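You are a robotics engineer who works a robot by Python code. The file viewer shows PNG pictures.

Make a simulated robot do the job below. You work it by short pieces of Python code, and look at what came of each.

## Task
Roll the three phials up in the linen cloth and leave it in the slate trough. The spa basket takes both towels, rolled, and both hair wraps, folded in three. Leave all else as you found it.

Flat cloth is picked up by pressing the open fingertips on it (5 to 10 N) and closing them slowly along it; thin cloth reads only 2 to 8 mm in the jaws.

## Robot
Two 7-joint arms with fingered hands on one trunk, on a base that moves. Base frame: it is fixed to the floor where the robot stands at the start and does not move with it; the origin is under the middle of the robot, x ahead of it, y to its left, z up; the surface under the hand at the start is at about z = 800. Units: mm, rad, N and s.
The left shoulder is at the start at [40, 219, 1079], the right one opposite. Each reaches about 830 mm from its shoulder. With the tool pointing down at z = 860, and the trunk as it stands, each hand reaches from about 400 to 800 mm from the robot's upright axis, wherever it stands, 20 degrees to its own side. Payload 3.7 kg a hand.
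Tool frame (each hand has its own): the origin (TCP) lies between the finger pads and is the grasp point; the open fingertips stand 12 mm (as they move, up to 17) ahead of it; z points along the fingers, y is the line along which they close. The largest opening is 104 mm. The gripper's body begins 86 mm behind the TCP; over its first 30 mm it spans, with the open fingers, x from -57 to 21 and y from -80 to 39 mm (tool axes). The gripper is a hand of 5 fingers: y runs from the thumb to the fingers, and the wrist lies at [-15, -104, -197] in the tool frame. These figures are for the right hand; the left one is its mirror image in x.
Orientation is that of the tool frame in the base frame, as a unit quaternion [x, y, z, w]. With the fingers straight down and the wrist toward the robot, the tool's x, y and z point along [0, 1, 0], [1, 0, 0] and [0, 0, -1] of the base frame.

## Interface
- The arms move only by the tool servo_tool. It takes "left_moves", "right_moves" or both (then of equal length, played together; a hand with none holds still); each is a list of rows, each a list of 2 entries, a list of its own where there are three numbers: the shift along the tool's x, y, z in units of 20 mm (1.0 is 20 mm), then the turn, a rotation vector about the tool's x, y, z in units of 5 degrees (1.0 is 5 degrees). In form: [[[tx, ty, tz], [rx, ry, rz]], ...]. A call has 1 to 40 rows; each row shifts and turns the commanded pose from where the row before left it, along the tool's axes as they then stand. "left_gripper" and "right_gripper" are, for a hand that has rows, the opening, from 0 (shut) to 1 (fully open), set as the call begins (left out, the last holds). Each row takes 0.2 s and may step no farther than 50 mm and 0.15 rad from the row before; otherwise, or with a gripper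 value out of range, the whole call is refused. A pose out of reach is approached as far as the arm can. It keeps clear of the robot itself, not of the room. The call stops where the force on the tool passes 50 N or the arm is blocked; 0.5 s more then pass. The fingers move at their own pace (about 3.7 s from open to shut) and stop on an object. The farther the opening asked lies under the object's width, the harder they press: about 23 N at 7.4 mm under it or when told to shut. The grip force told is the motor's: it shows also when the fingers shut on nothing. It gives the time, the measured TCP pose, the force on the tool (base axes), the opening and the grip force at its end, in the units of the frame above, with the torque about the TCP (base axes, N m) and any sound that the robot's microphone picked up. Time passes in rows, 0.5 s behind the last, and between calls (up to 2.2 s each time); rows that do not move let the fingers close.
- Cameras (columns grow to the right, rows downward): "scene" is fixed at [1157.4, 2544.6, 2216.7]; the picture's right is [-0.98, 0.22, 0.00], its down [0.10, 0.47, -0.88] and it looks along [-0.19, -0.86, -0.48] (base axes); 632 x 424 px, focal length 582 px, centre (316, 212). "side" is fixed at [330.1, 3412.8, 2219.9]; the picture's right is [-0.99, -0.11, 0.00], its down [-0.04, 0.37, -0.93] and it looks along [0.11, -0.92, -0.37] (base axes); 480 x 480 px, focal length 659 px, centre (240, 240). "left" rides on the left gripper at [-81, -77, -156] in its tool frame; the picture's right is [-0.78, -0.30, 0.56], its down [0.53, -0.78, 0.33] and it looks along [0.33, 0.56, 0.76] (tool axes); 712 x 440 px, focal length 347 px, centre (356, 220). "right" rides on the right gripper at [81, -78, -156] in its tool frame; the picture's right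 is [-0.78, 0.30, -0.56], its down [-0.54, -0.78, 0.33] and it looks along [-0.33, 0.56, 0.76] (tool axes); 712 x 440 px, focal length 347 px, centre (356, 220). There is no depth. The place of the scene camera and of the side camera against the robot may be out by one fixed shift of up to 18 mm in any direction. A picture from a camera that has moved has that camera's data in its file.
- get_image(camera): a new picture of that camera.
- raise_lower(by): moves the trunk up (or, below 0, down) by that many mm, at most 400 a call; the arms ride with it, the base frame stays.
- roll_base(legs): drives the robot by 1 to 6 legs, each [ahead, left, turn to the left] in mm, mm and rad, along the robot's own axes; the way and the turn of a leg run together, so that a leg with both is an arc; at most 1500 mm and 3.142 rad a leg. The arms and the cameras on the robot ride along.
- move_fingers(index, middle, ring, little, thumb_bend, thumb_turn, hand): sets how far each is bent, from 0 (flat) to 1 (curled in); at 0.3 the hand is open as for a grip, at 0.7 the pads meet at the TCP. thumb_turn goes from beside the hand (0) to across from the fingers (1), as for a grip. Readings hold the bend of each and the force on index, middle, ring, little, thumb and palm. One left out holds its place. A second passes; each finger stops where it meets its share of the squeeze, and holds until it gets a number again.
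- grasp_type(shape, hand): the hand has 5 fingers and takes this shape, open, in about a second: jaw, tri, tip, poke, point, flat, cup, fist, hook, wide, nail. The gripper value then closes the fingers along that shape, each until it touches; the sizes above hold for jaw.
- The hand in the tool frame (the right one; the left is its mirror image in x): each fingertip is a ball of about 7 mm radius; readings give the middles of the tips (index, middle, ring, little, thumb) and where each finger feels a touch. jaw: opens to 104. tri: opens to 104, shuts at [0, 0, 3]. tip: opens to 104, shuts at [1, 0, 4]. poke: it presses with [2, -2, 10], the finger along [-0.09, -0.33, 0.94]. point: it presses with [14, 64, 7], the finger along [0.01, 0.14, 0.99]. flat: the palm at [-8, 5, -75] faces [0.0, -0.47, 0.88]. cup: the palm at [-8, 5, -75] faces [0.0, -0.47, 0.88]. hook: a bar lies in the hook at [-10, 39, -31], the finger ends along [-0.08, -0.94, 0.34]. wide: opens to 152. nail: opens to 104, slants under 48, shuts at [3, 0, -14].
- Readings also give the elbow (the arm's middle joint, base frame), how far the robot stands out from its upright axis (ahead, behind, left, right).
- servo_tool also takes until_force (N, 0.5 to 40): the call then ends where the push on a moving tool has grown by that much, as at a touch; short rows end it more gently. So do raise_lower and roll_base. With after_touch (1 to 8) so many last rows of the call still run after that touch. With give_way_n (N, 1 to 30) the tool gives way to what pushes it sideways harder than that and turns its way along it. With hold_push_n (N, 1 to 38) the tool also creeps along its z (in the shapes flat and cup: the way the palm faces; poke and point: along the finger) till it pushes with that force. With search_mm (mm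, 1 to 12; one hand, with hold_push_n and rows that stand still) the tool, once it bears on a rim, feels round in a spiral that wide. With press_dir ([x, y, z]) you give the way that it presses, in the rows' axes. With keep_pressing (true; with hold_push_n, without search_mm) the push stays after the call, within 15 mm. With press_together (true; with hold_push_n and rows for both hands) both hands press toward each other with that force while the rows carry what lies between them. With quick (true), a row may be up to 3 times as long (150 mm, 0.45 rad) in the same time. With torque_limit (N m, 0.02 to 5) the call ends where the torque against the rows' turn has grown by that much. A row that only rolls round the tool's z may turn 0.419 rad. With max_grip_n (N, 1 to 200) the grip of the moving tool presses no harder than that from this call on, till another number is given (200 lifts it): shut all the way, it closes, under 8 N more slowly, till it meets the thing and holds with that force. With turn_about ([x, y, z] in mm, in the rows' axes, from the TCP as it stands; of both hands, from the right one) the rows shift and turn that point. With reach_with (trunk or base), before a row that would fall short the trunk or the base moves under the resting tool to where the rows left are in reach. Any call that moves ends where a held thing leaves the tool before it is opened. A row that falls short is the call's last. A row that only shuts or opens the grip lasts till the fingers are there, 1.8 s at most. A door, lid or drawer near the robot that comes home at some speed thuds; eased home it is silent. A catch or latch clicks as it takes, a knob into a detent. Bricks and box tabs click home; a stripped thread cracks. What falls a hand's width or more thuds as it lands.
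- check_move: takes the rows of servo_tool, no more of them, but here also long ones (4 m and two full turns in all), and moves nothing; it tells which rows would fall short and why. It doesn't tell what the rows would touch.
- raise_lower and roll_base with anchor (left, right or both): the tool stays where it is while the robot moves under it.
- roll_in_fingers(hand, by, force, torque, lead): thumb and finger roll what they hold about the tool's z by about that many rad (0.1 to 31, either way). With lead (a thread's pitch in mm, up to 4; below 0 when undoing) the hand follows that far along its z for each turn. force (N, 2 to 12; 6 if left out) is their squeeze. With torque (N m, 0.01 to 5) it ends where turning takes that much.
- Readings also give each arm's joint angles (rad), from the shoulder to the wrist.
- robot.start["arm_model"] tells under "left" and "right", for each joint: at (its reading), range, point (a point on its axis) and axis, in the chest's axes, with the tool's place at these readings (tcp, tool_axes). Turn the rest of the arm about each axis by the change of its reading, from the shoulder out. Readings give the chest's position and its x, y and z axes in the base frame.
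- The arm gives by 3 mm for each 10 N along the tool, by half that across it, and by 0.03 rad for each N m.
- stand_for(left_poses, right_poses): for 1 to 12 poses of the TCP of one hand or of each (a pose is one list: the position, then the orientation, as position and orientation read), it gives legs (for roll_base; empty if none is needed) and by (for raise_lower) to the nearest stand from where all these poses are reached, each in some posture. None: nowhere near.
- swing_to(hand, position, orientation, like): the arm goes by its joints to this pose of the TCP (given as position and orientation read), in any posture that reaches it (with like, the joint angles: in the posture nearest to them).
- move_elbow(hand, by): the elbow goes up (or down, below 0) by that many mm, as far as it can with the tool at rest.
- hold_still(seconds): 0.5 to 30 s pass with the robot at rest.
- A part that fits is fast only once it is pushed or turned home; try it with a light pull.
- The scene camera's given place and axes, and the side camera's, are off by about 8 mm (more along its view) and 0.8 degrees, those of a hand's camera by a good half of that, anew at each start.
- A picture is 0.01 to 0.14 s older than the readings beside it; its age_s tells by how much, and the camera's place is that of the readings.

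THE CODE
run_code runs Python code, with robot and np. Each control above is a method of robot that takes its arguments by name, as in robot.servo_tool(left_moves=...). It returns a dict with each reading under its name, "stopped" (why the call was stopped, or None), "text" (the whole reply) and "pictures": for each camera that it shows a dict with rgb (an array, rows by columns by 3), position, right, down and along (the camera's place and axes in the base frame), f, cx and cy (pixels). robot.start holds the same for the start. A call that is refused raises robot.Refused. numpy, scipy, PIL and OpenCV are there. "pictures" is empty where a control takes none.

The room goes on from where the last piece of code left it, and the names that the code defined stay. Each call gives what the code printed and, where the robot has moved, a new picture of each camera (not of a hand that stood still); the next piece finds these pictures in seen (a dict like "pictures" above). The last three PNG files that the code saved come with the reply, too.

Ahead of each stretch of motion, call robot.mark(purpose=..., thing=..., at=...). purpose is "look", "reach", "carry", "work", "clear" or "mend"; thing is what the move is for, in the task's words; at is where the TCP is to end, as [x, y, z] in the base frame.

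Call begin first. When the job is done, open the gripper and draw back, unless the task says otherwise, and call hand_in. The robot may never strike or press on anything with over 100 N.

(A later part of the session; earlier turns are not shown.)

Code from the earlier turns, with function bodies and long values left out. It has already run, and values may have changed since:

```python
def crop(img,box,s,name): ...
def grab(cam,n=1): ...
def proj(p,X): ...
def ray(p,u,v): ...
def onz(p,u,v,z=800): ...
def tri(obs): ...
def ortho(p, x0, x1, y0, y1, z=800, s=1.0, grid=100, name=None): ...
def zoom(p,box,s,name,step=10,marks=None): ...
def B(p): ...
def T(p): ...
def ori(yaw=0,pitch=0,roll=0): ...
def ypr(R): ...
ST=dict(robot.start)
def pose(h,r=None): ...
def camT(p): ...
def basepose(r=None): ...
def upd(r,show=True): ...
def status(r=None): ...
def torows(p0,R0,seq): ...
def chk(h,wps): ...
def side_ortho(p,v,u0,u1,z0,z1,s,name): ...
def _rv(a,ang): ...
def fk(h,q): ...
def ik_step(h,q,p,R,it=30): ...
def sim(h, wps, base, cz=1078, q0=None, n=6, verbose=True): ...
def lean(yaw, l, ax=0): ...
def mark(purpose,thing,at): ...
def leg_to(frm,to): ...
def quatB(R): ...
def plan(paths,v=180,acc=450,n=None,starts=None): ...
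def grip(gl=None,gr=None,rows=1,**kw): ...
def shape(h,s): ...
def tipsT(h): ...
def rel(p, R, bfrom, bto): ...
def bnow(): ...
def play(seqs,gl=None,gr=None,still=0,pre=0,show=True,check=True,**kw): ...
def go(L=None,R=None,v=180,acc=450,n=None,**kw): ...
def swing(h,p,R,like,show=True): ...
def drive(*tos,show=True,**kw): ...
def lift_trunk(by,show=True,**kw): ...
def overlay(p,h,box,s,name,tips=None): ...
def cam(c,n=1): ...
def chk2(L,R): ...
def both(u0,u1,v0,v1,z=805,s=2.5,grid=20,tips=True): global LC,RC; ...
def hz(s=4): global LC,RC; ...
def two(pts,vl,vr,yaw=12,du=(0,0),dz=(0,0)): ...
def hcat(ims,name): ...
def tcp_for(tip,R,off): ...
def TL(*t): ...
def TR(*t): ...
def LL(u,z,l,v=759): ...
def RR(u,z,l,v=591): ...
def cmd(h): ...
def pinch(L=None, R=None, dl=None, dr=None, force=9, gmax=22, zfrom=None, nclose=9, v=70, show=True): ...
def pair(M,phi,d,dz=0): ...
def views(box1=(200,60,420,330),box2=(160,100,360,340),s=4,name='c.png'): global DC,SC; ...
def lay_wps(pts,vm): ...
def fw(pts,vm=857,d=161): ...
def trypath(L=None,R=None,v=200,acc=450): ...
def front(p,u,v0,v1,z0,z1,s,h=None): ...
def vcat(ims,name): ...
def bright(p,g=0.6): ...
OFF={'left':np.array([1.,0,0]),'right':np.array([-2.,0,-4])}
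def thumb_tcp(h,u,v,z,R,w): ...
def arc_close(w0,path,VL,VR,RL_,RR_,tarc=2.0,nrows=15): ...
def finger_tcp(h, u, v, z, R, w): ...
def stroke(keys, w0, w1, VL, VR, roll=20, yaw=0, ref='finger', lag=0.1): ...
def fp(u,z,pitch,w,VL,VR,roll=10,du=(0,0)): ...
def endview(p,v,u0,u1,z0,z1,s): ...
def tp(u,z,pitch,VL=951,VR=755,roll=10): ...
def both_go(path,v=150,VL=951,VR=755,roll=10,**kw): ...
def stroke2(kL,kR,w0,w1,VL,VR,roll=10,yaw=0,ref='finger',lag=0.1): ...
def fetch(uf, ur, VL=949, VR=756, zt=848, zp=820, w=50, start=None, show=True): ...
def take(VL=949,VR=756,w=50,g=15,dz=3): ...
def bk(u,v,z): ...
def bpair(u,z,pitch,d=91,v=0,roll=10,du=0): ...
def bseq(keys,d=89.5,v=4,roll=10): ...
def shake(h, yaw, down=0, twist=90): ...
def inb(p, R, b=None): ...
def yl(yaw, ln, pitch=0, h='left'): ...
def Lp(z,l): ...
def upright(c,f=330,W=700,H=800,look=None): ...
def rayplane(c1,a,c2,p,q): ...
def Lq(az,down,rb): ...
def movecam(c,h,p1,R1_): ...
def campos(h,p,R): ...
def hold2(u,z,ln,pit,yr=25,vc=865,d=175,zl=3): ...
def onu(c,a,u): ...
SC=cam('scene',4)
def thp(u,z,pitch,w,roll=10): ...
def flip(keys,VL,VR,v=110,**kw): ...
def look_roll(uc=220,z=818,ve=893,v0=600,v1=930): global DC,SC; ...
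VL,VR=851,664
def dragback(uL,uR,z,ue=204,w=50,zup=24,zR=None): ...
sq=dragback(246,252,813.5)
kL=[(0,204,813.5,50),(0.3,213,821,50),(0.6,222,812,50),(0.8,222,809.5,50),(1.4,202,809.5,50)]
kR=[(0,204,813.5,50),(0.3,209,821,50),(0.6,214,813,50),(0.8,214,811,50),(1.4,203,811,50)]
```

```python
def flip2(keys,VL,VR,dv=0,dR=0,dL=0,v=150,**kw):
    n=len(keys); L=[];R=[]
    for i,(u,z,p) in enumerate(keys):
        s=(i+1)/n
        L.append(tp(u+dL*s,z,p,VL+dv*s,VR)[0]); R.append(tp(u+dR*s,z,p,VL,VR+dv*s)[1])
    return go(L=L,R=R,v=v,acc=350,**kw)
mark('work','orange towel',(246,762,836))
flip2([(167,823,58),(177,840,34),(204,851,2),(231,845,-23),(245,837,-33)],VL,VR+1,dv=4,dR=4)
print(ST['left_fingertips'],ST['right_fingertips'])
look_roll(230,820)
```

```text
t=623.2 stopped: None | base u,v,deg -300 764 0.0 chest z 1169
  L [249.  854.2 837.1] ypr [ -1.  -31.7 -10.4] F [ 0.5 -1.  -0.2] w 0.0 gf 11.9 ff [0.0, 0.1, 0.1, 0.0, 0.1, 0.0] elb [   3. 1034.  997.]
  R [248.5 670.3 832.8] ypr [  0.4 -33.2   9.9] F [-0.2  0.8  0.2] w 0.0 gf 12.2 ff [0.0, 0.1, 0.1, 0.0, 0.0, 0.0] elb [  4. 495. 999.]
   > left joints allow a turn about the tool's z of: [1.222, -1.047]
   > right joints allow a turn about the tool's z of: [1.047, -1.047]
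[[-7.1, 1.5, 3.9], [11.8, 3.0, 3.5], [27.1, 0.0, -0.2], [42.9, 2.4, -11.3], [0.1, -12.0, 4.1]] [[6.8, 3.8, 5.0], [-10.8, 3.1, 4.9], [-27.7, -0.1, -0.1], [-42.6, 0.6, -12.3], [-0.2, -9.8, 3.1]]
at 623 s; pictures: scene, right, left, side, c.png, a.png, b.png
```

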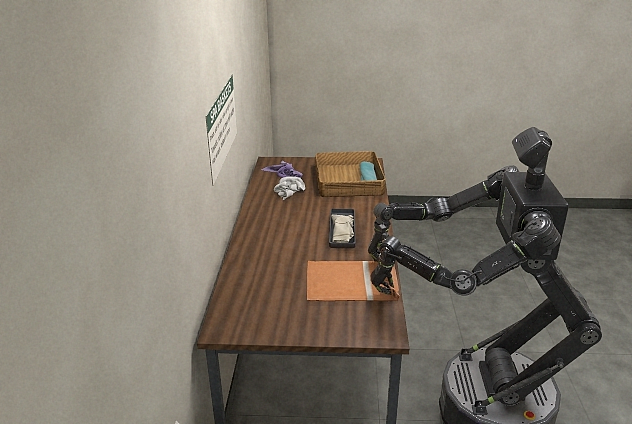

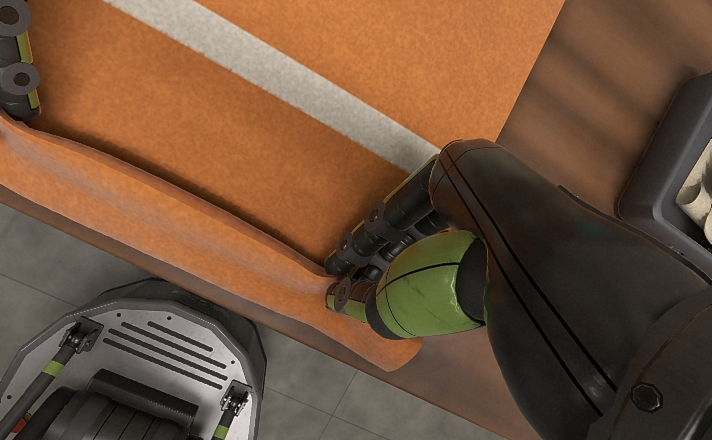

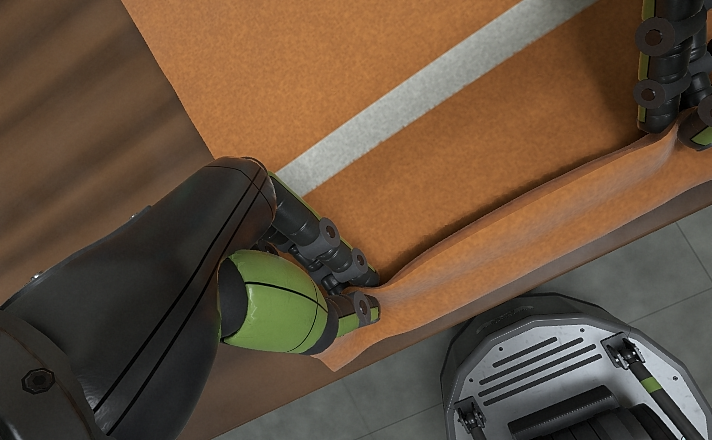

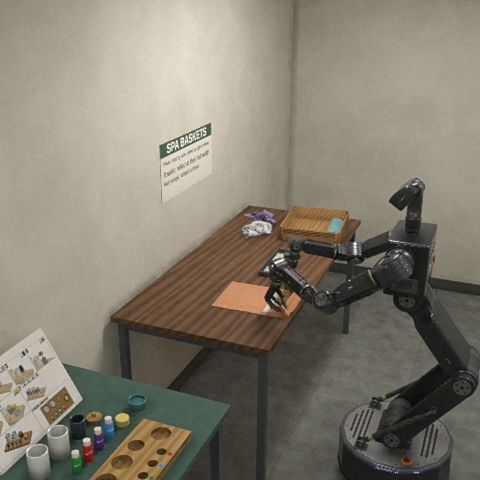

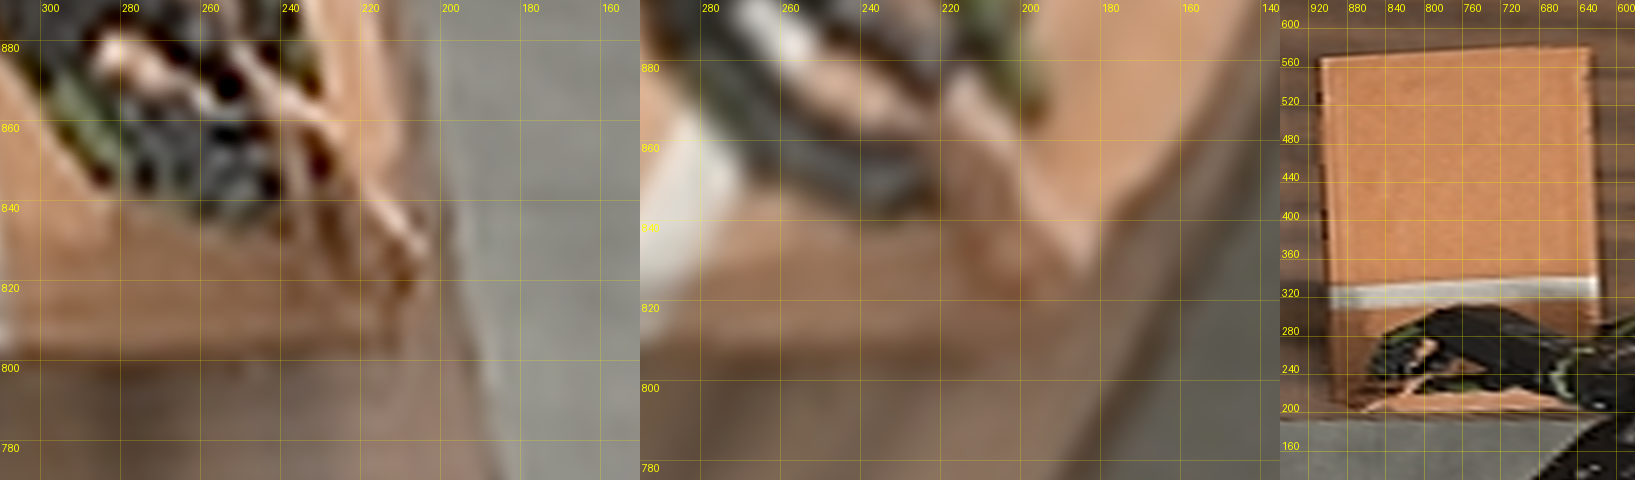

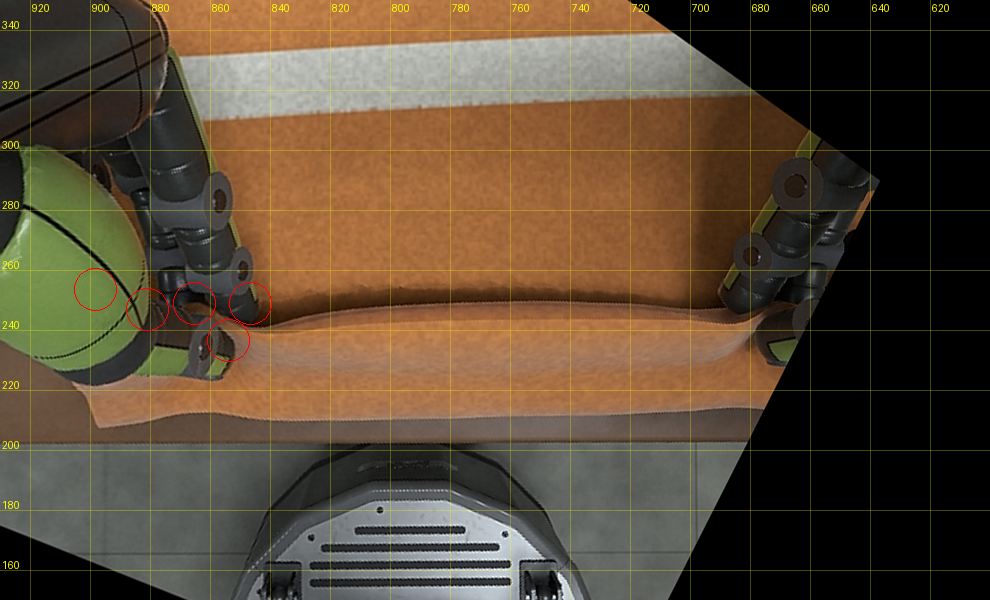

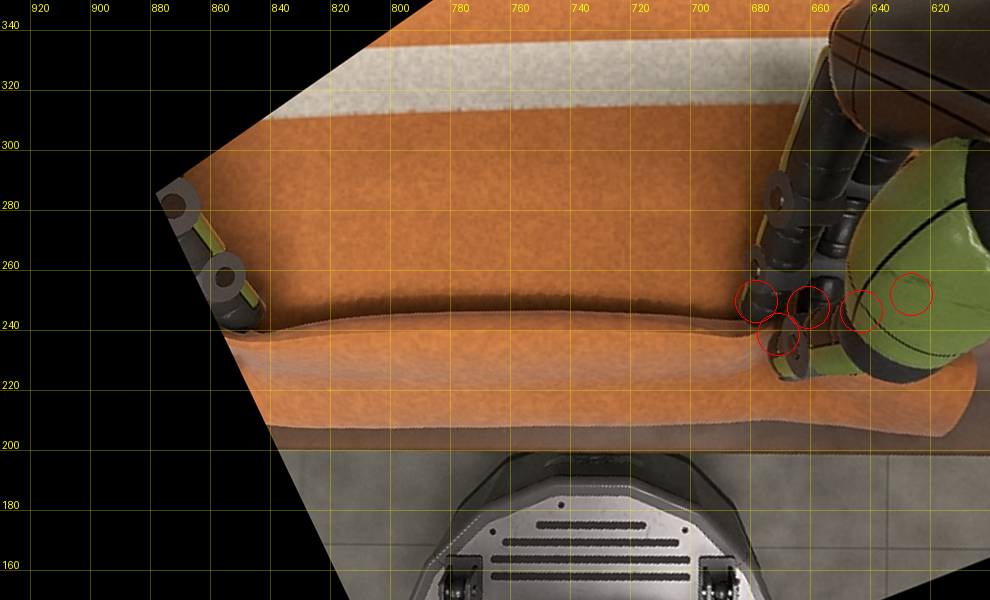

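```python
VL,VR=854,669
def release(zend,du=1,w=50,w0=0,pend=10):
    K={}
    for h in('left','right'):
        t=tipsT(h)[4]-OFF[h]; u=t[0]+du; z=t[2]-1; p=ypr(pose(h)[1])[1]
        K[h]=[(0,u,z,p),(0.4,u+1,z+0.3*(zend-z),p+11),(0.8,u+1,z+0.6*(zend-z),p+23),(1.2,u+1,z+0.85*(zend-z),p+34),(1.8,u,zend,pend)]
    play(stroke2(K['left'],K['right'],w0,w,VL,VR,ref='thumb'),gl=w/104,gr=w/104,still=1)
release(828,du=3)
look_roll(230,820)
```

```text
t=625.5 stopped: None | base u,v,deg -300 764 0.0 chest z 1168
  L [271.3 854.4 837.7] ypr [ -0.4  10.9 -10.5] F [ 0.2 -0.7 -0.4] w 50.2 gf 0.1 ff [0.1, 0.0, 0.1, 0.0, 0.0, 0.0] elb [ -81. 1092.  930.]
  R [272.4 668.1 833.9] ypr [ 0.3  9.6 10. ] F [0.1 0.1 0.1] w 50.2 gf 0.0 ff [0.0, 0.0, 0.0, 0.1, 0.0, 0.0] elb [-80. 433. 932.]
   > left joints allow a turn about the tool's z of: [2.793, -1.745]
   > right joints allow a turn about the tool's z of: [2.618, -2.443]
at 625 s; pictures: scene, right, left, side, c.png, a.png, b.png
```

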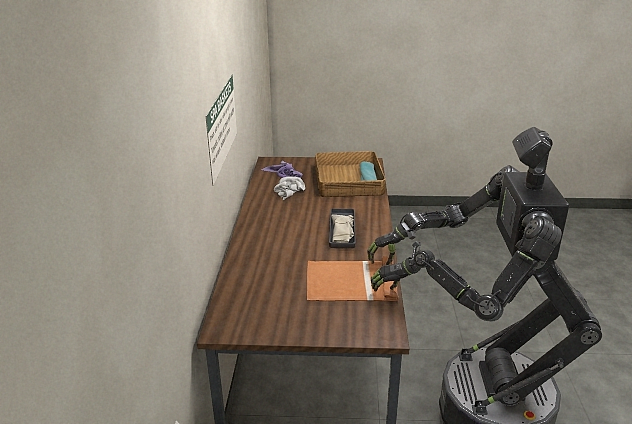

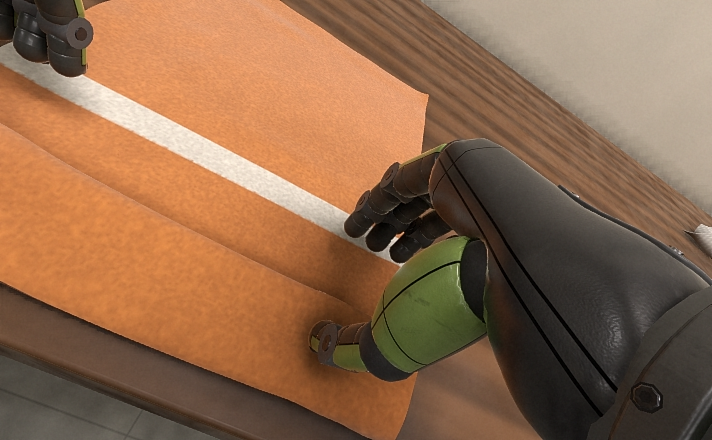

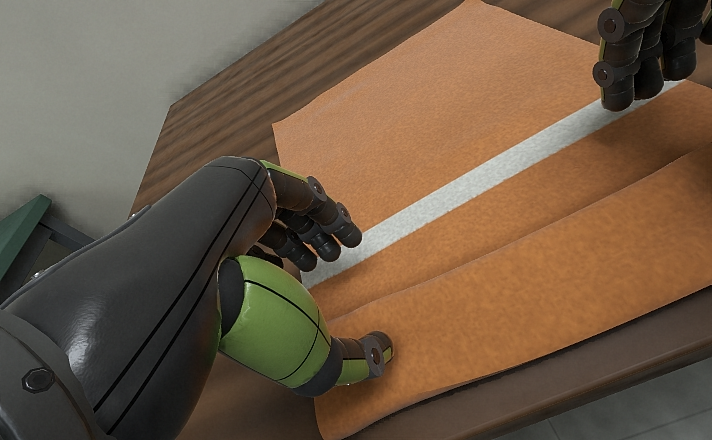

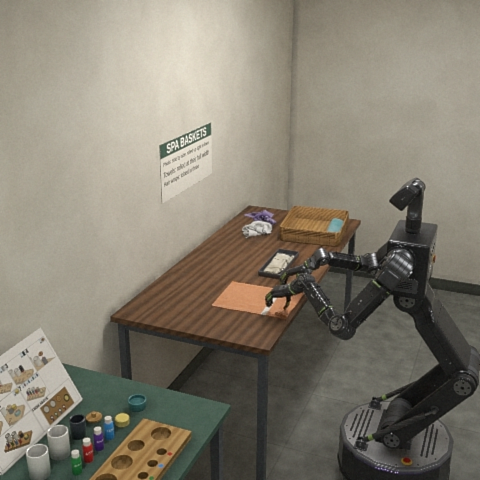

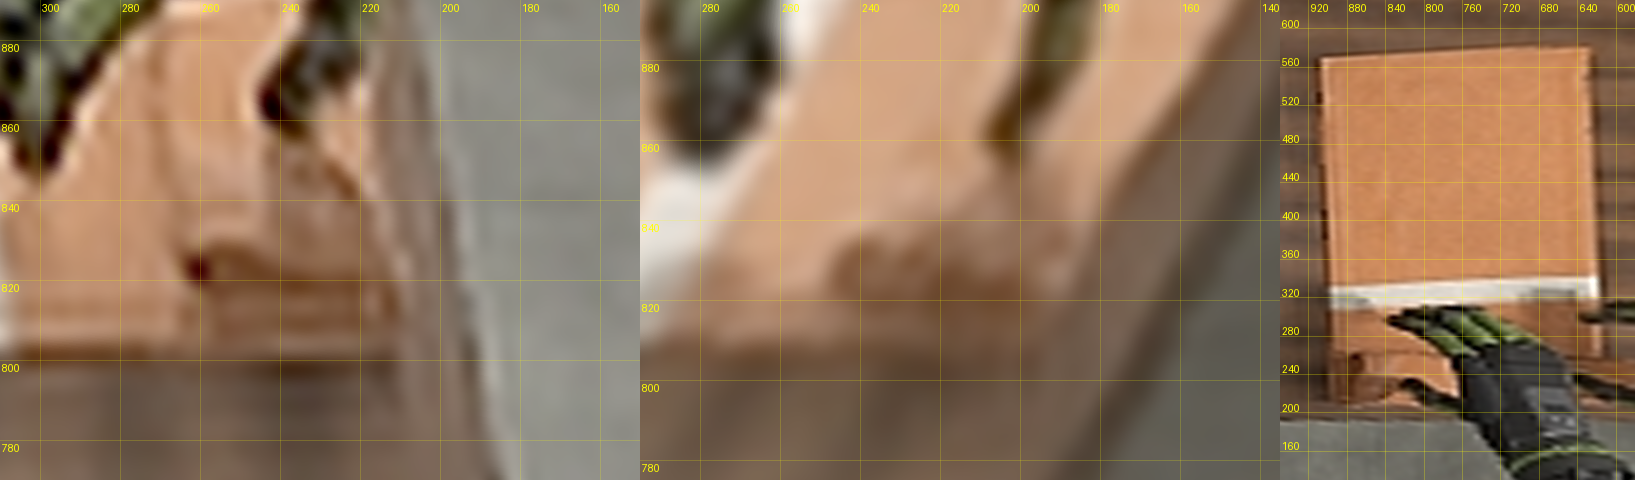

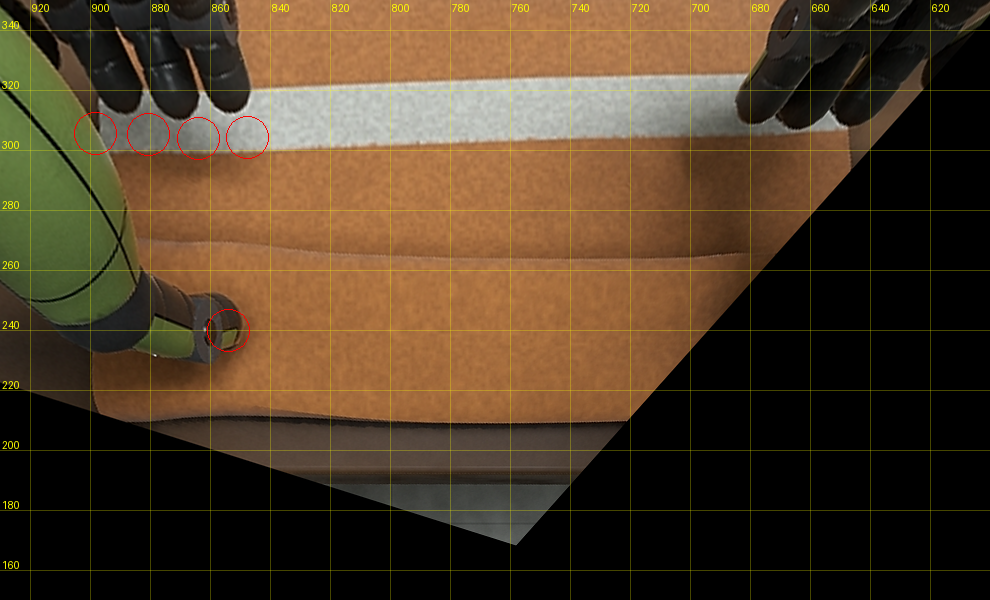

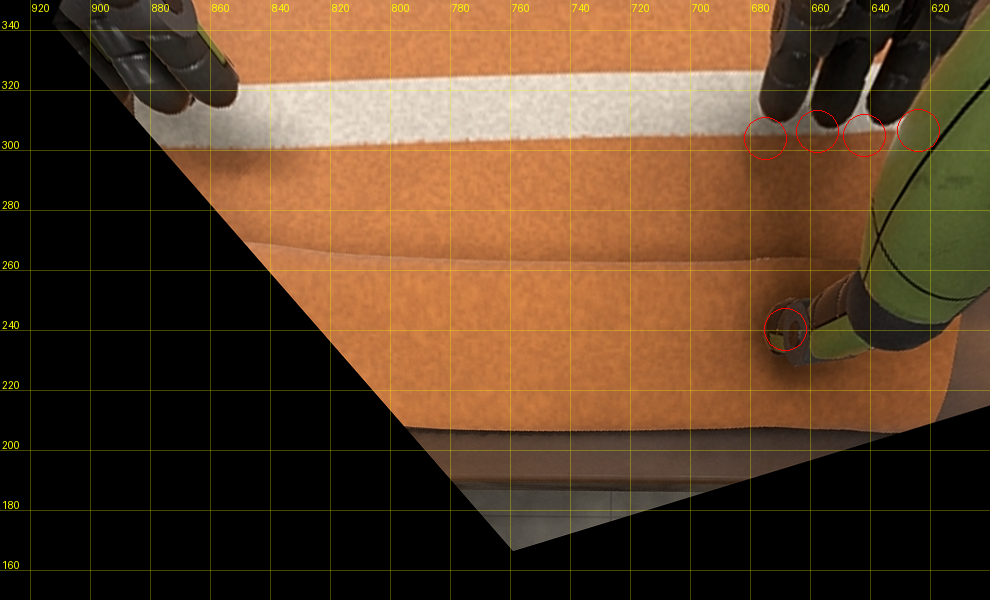

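```python
mark('work','orange towel',(190,762,820))
play(dragback(241,239,810.5,ue=203,zR=813.5,zup=30))
look_roll(210,812); hz(3.2)
hcat([endview(SC,893,130,290,770,890,4),ortho(SC,130,430,580,950,815,1.6,grid=40)],'c.png')
```

```text
t=628.7 stopped: None | base u,v,deg -300 764 0.0 chest z 1168
  L [182.6 853.5 790.6] ypr [ -0.3  51.2 -10.4] F [ 1.  -0.6  2.8] w 50.5 gf 0.1 ff [0.0, 0.0, 0.0, 0.1, 0.0, 0.0] elb [-274. 1068.  862.]
  R [175.4 668.1 792.6] ypr [ 0.9 49.8  9.5] F [1.2 0.3 3.7] w 50.2 gf 0.0 ff [0.1, 0.0, 0.0, 0.0, 0.0, 0.0] elb [-275.  447.  866.]
   > left joints allow a turn about the tool's z of: [2.269, -0.873]
   > right joints allow a turn about the tool's z of: [1.047, -2.269]
at 629 s; pictures: scene, right, left, side, a.png, b.png, c.png
```

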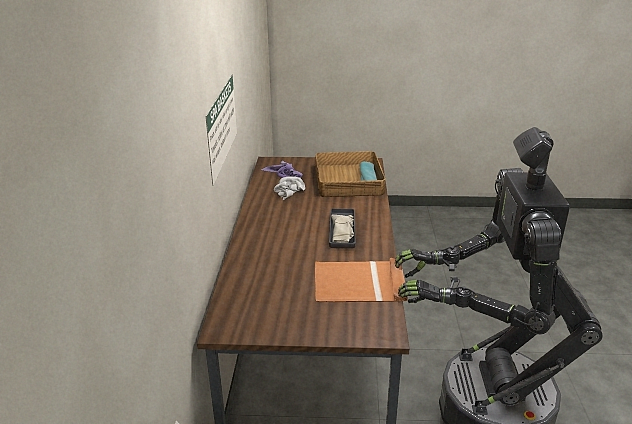

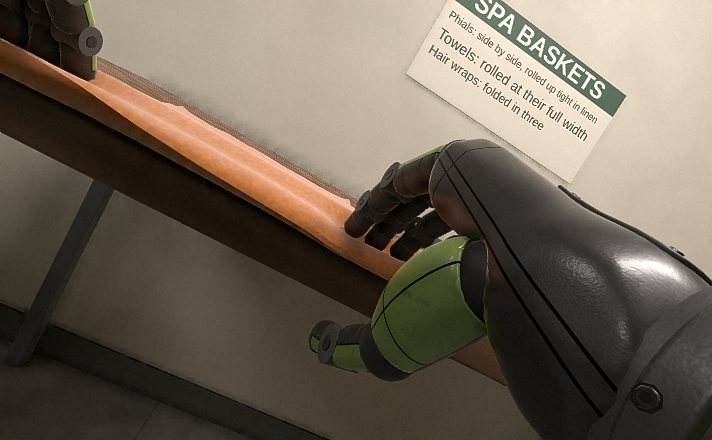

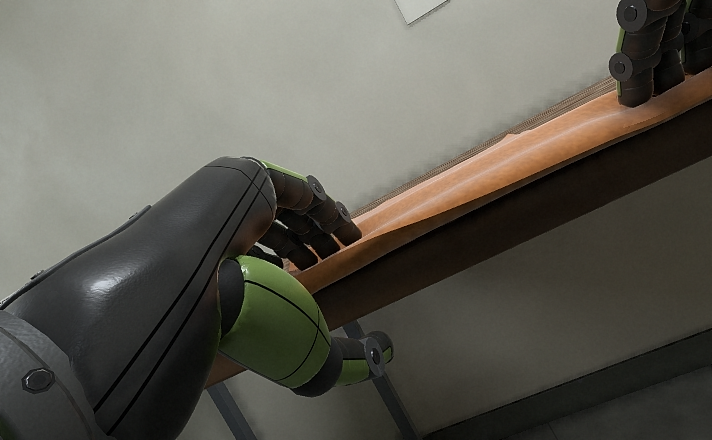

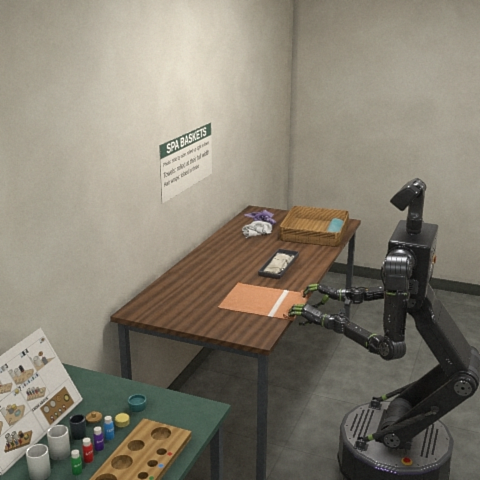

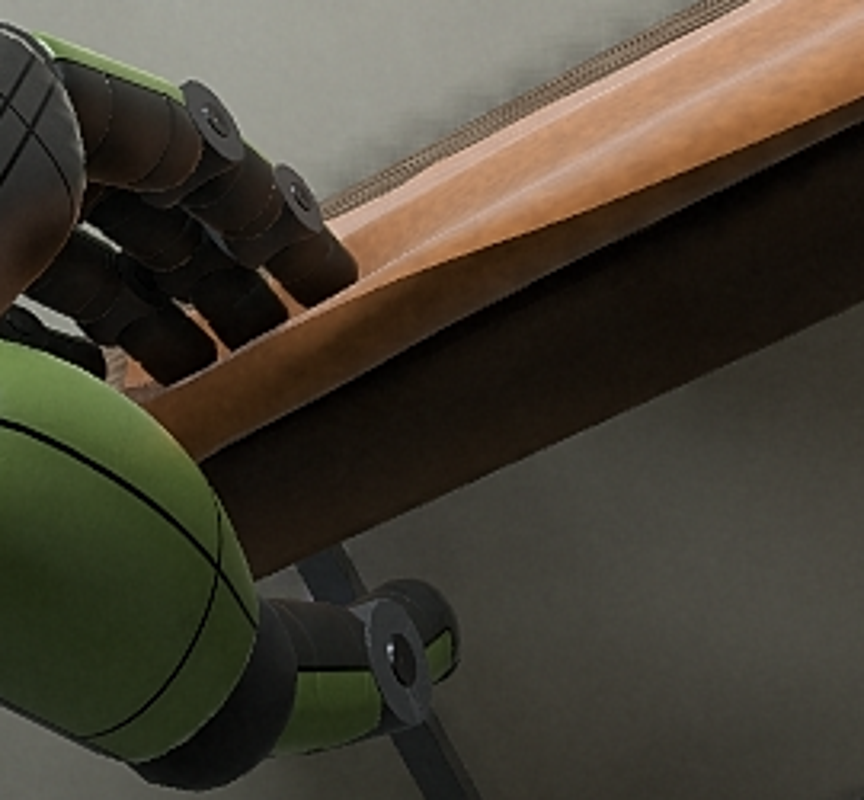

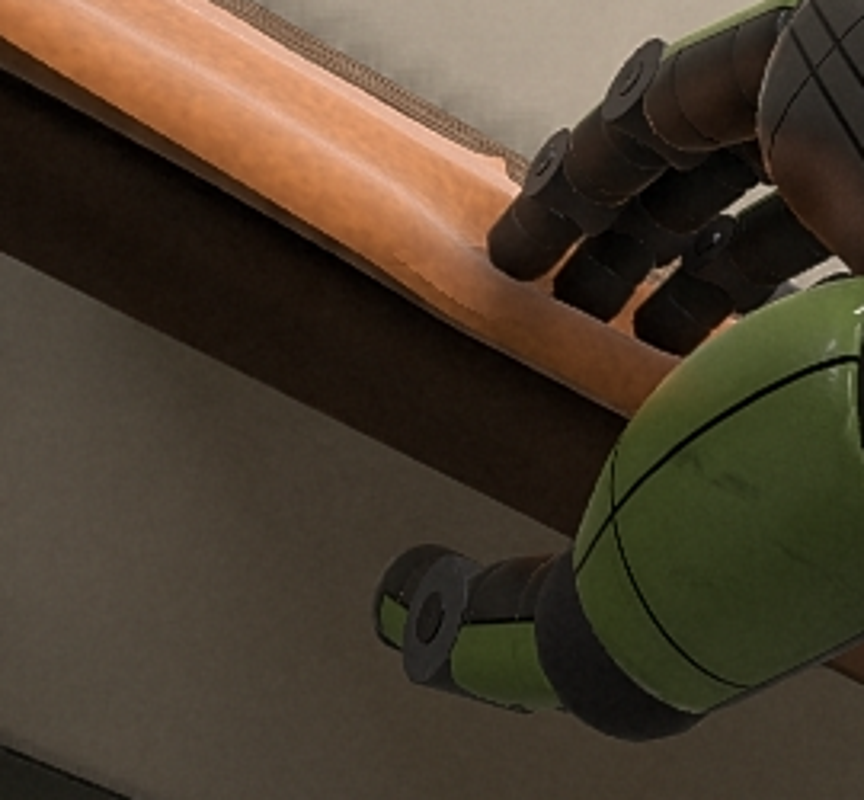

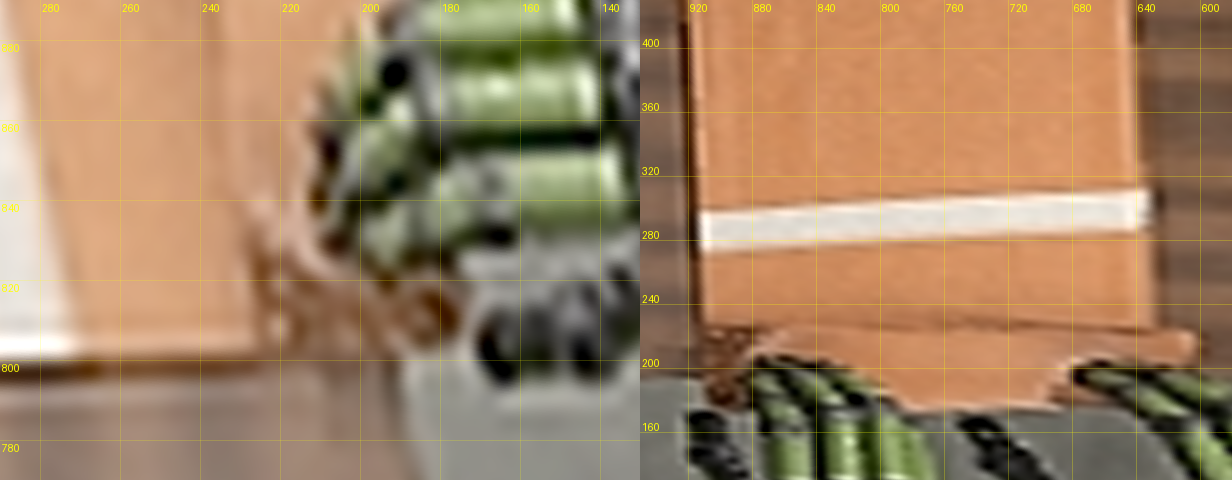

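```python
mark('work','orange towel',(250,764,838))
take(VL,VR,50,12,dz=2)
print(ST['left_fingertips'],ST['right_fingertips'])
flip2([(167,824,58),(177,843,34),(205,855,2),(234,848,-23),(249,839,-33)],VL,VR+1,dv=3,dR=5)
look_roll(230,820)
```

```text
t=632.0 stopped: None | base u,v,deg -300 764 0.0 chest z 1168
  L [193.7 854.1 820.5] ypr [  0.   63.3 -10.9] F [ 0.2 -0.8  0.1] w 0.0 gf 12.1 ff [0.0, 0.0, 0.0, 0.0, 0.1, 0.1] elb [-255. 1079.  866.]
  R [188.5 669.7 817.3] ypr [ 1.5 61.7  9. ] F [-0.3  0.6  0.5] w 0.0 gf 12.3 ff [0.0, 0.1, 0.0, 0.0, 0.5, 0.0] elb [-260.  444.  867.]
   > left joints allow a turn about the tool's z of: [5.236, -1.047]
   > right joints allow a turn about the tool's z of: [1.047, -5.236]
[[-8.9, 5.3, 4.5], [10.8, 5.5, 4.8], [26.7, 0.0, 0.8], [42.1, 2.4, -11.5], [-1.2, -13.9, 3.6]] [[8.2, 5.6, 4.7], [-11.0, 6.2, 6.1], [-28.4, 1.0, 1.1], [-43.0, 2.3, -13.2], [0.1, -11.4, 5.4]]
t=636.9 stopped: None | base u,v,deg -300 764 0.0 chest z 1169
  L [253.6 856.5 840.2] ypr [ -0.8 -32.  -10.7] F [ 0.4 -1.1 -0.3] w 0.0 gf 11.4 ff [0.0, 0.0, 0.0, 0.0, 0.0, 0.1] elb [   5. 1035. 1002.]
  R [253.6 673.9 835.1] ypr [  0.2 -33.1   9.6] F [-0.1  0.5 -0.1] w 0.0 gf 5.6 ff [0.1, 0.0, 0.1, 0.0, 0.0, 0.0] elb [   8.  500. 1004.]
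   > left joints allow a turn about the tool's z of: [1.047, -1.047]
   > right joints allow a turn about the tool's z of: [1.047, -1.047]
at 637 s; pictures: scene, right, left, side, c.png, a.png, b.png
```

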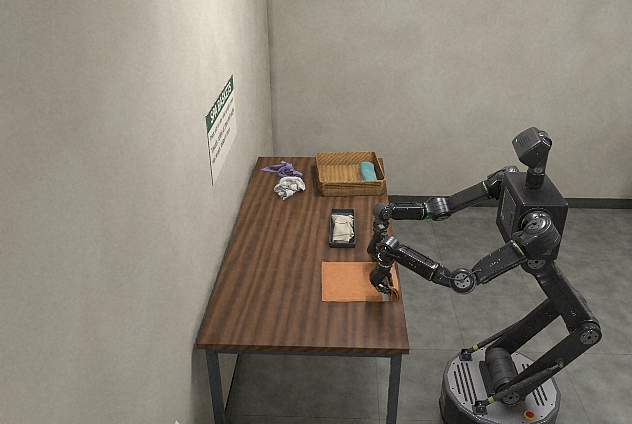

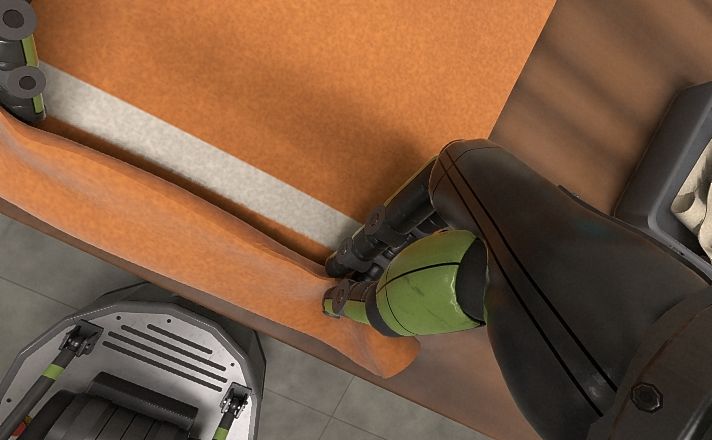

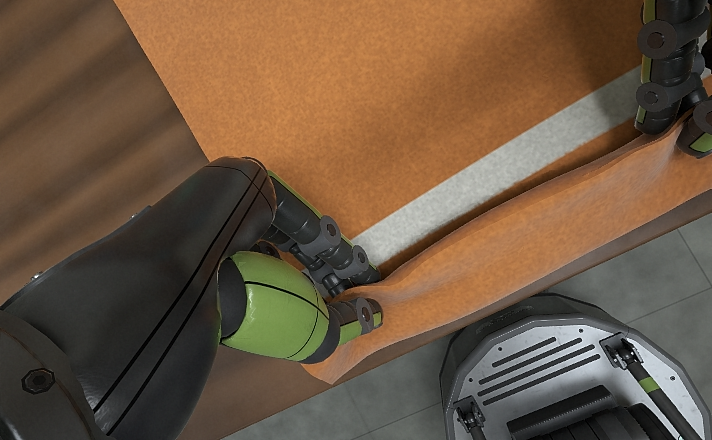

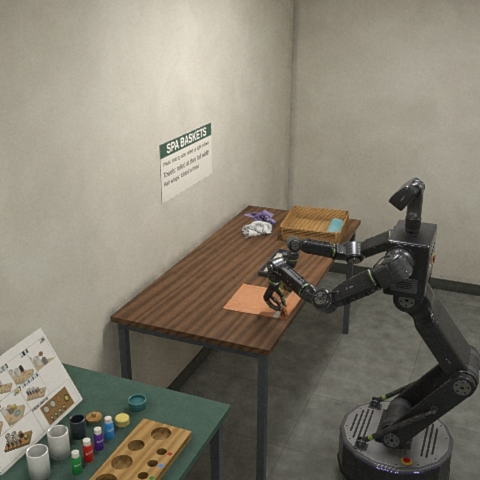

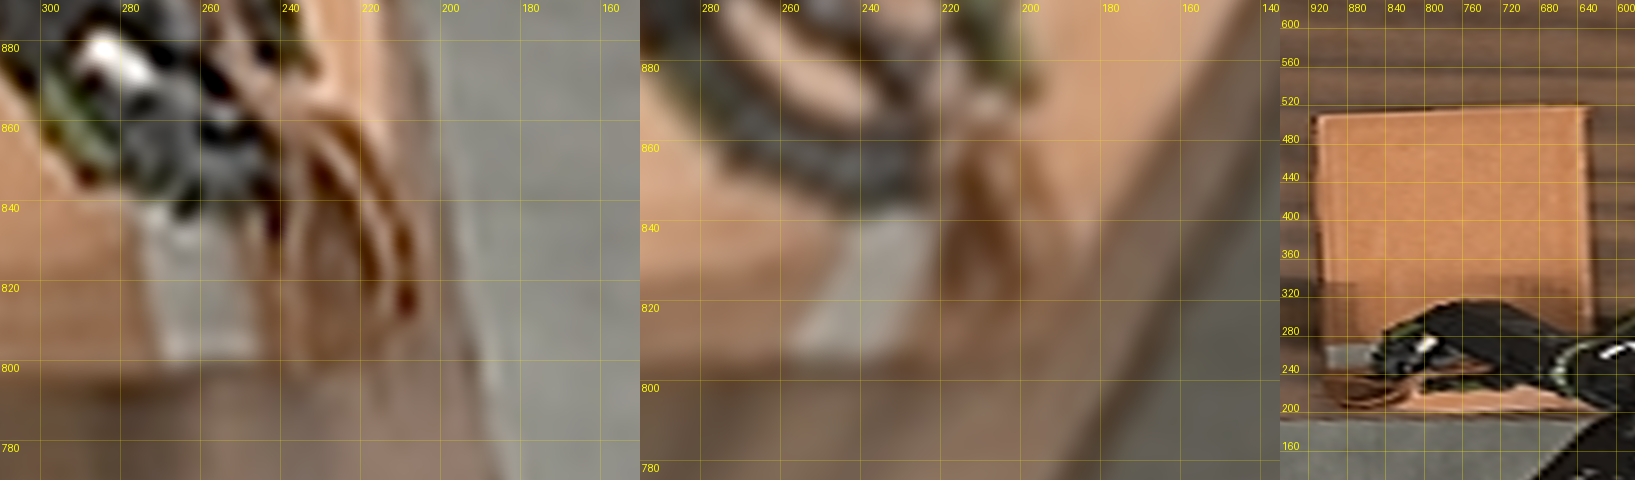

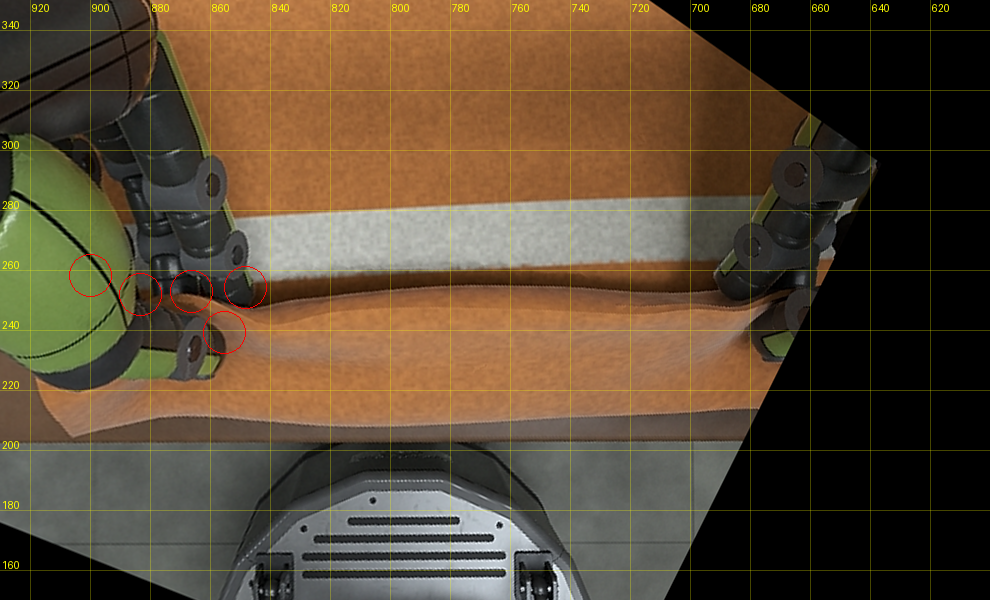

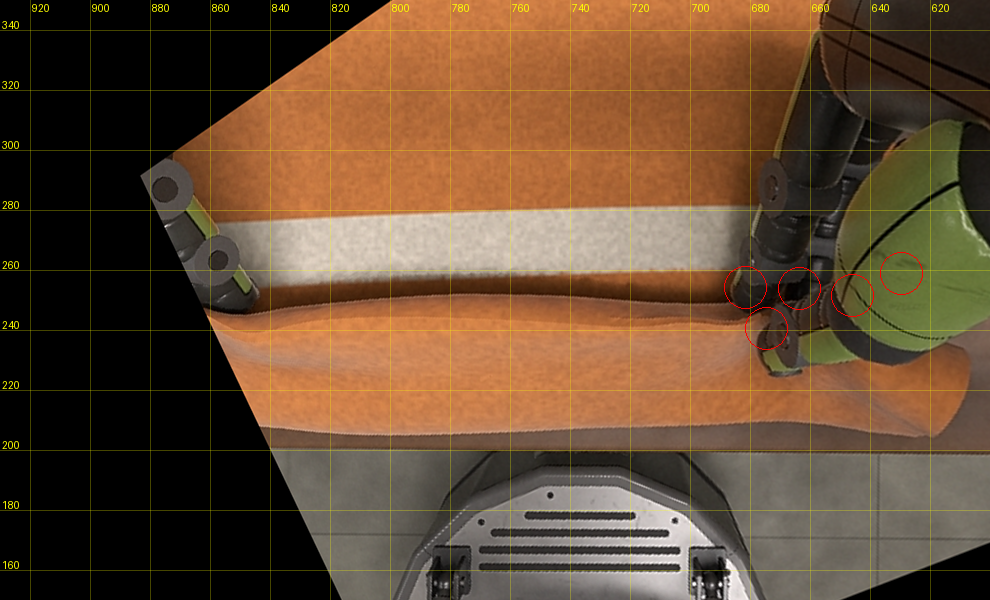

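```python
VL,VR=857,673
release(831,du=4)
look_roll(230,825)
```

```text
t=639.3 stopped: None | base u,v,deg -300 764 0.0 chest z 1168
  L [274.1 856.7 839.2] ypr [ -0.5  11.  -10.1] F [ 0.5 -0.7 -0.2] w 50.2 gf 0.0 ff [0.0, 0.0, 0.0, 0.0, 0.1, 0.0] elb [ -79. 1094.  932.]
  R [275.9 673.1 837.2] ypr [0.3 9.7 9.7] F [0.  0.3 0.1] w 49.8 gf 0.0 ff [0.0, 0.0, 0.1, 0.0, 0.0, 0.0] elb [-75. 438. 934.]
   > left joints allow a turn about the tool's z of: [2.618, -1.92]
   > right joints allow a turn about the tool's z of: [2.443, -2.443]
at 639 s; pictures: scene, right, left, side, c.png, a.png, b.png
```

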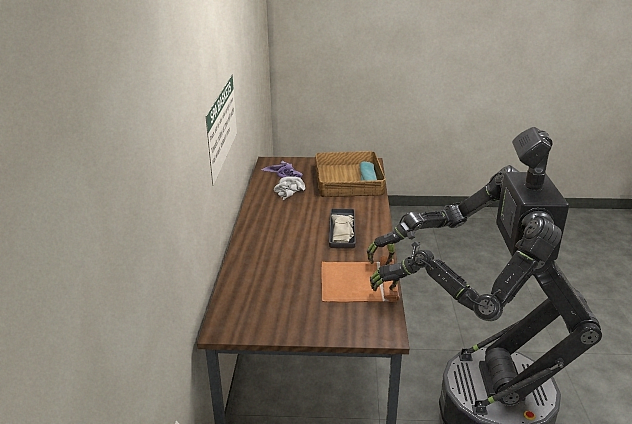

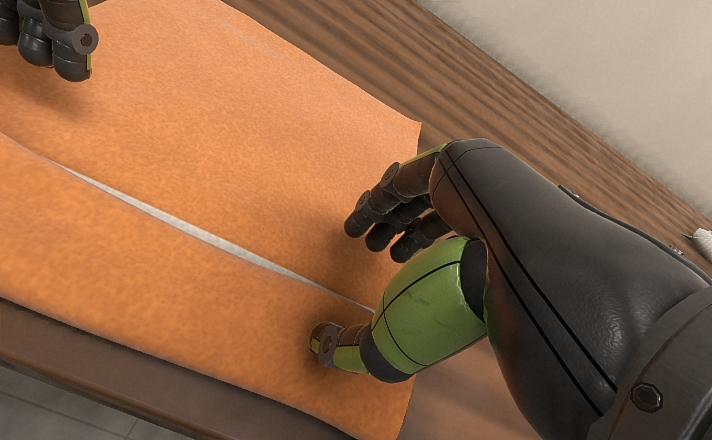

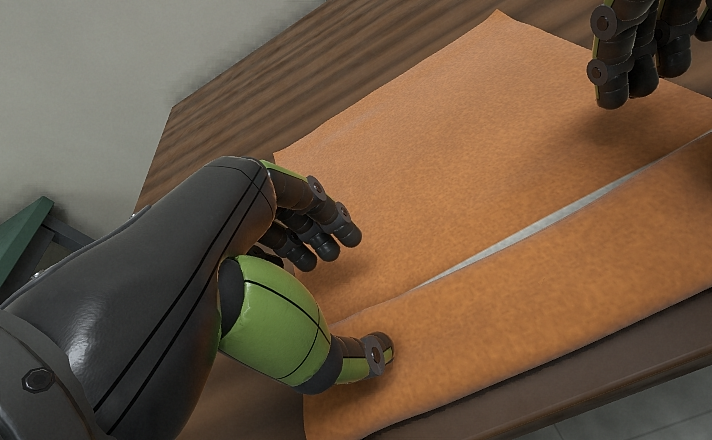

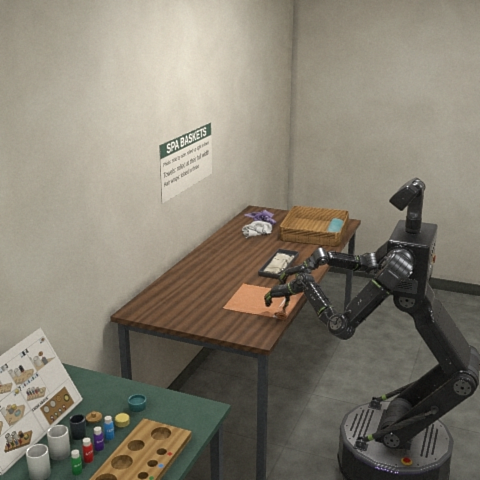

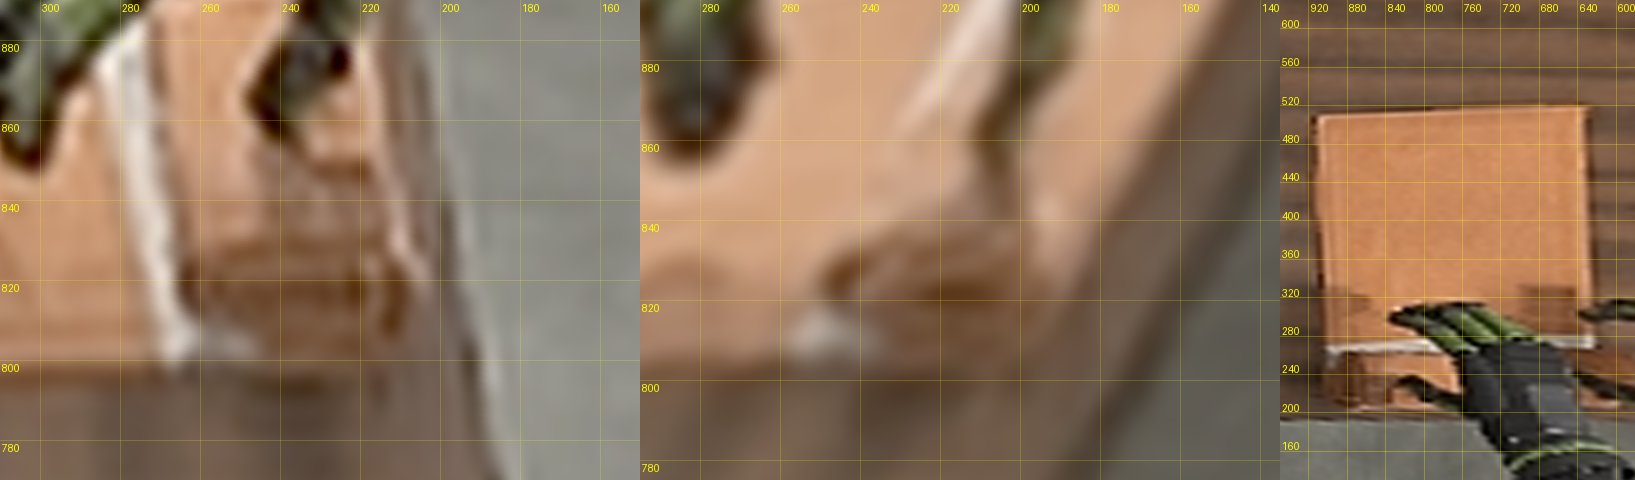

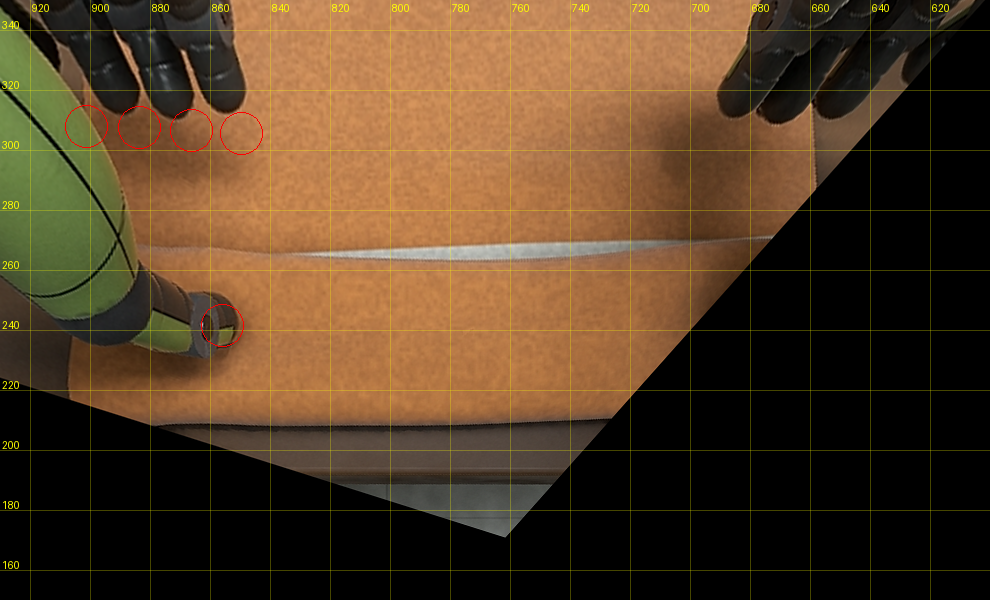

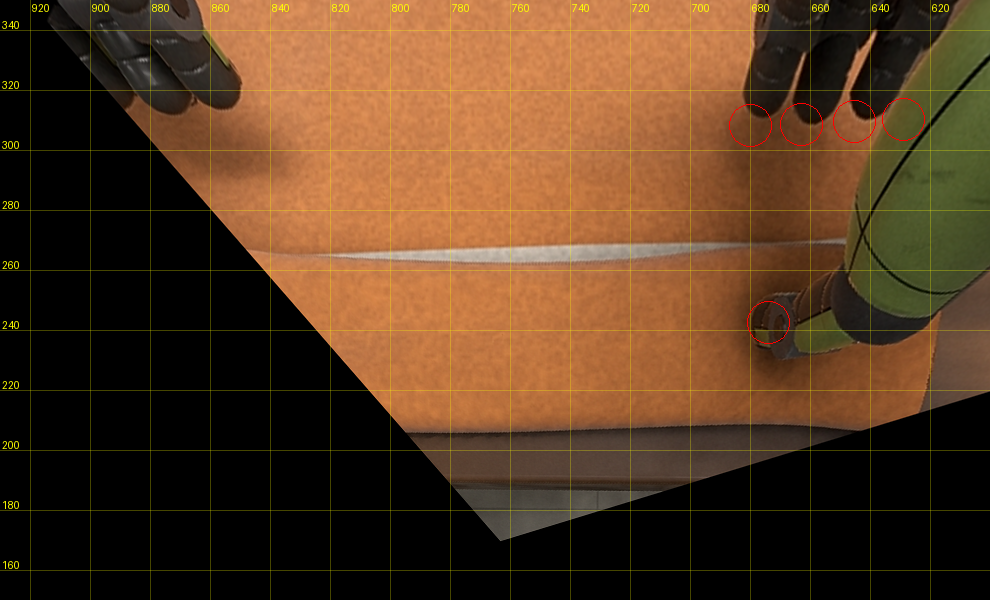

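```python
VL,VR=859,673
mark('work','orange towel',(254,768,840))
play(dragback(240,241,813.5,ue=203,zR=816.5,zup=32))
take(VL,VR,50,12,dz=3)
print(ST['left_fingertips'],ST['right_fingertips'])
look_roll(210,812); hz(3.2)
hcat([endview(SC,900,130,290,770,890,4),ortho(SC,130,430,580,950,815,1.6,grid=40)],'c.png')
```

```text
t=642.6 stopped: None | base u,v,deg -300 764 0.0 chest z 1168
  L [183.4 859.  794. ] ypr [ -0.1  51.4 -10.6] F [ 1.2 -0.2  3.3] w 50.2 gf 0.0 ff [0.1, 0.1, 0.0, 0.1, 0.0, 0.0] elb [-275. 1070.  863.]
  R [175.5 672.2 796.4] ypr [ 1.  49.9  9.4] F [ 1.7 -0.1  4. ] w 50.2 gf 0.0 ff [0.0, 0.0, 0.0, 0.0, 0.0, 0.0] elb [-268.  441.  868.]
   > left joints allow a turn about the tool's z of: [2.269, -0.873]
   > right joints allow a turn about the tool's z of: [1.047, -2.269]
t=645.9 stopped: None | base u,v,deg -300 764 0.0 chest z 1168
  L [193.9 859.3 821.5] ypr [ -0.2  63.  -10.1] F [ 0.4 -0.9  0.7] w 0.0 gf 11.7 ff [0.0, 0.0, 0.1, 0.0, 0.1, 0.0] elb [-257. 1081.  866.]
  R [187.8 673.1 818.9] ypr [ 1.  61.8  9.3] F [0.8 0.9 2.6] w 0.0 gf 11.7 ff [0.0, 0.1, 0.1, 0.0, 0.0, 0.0] elb [-256.  441.  868.]
   > left joints allow a turn about the tool's z of: [5.236, -1.047]
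   > right joints allow a turn about the tool's z of: [1.222, -5.236]
[[-5.6, 4.8, 4.5], [10.5, 5.5, 5.2], [28.7, 1.3, 0.9], [42.9, 2.3, -11.4], [-0.5, -15.5, 3.8]] [[4.2, 3.2, 3.6], [-10.3, 4.0, 4.9], [-28.0, 3.4, 0.5], [-42.6, 2.0, -12.3], [0.9, -16.1, 3.9]]
at 646 s; pictures: scene, right, left, side, a.png, b.png, c.png
```

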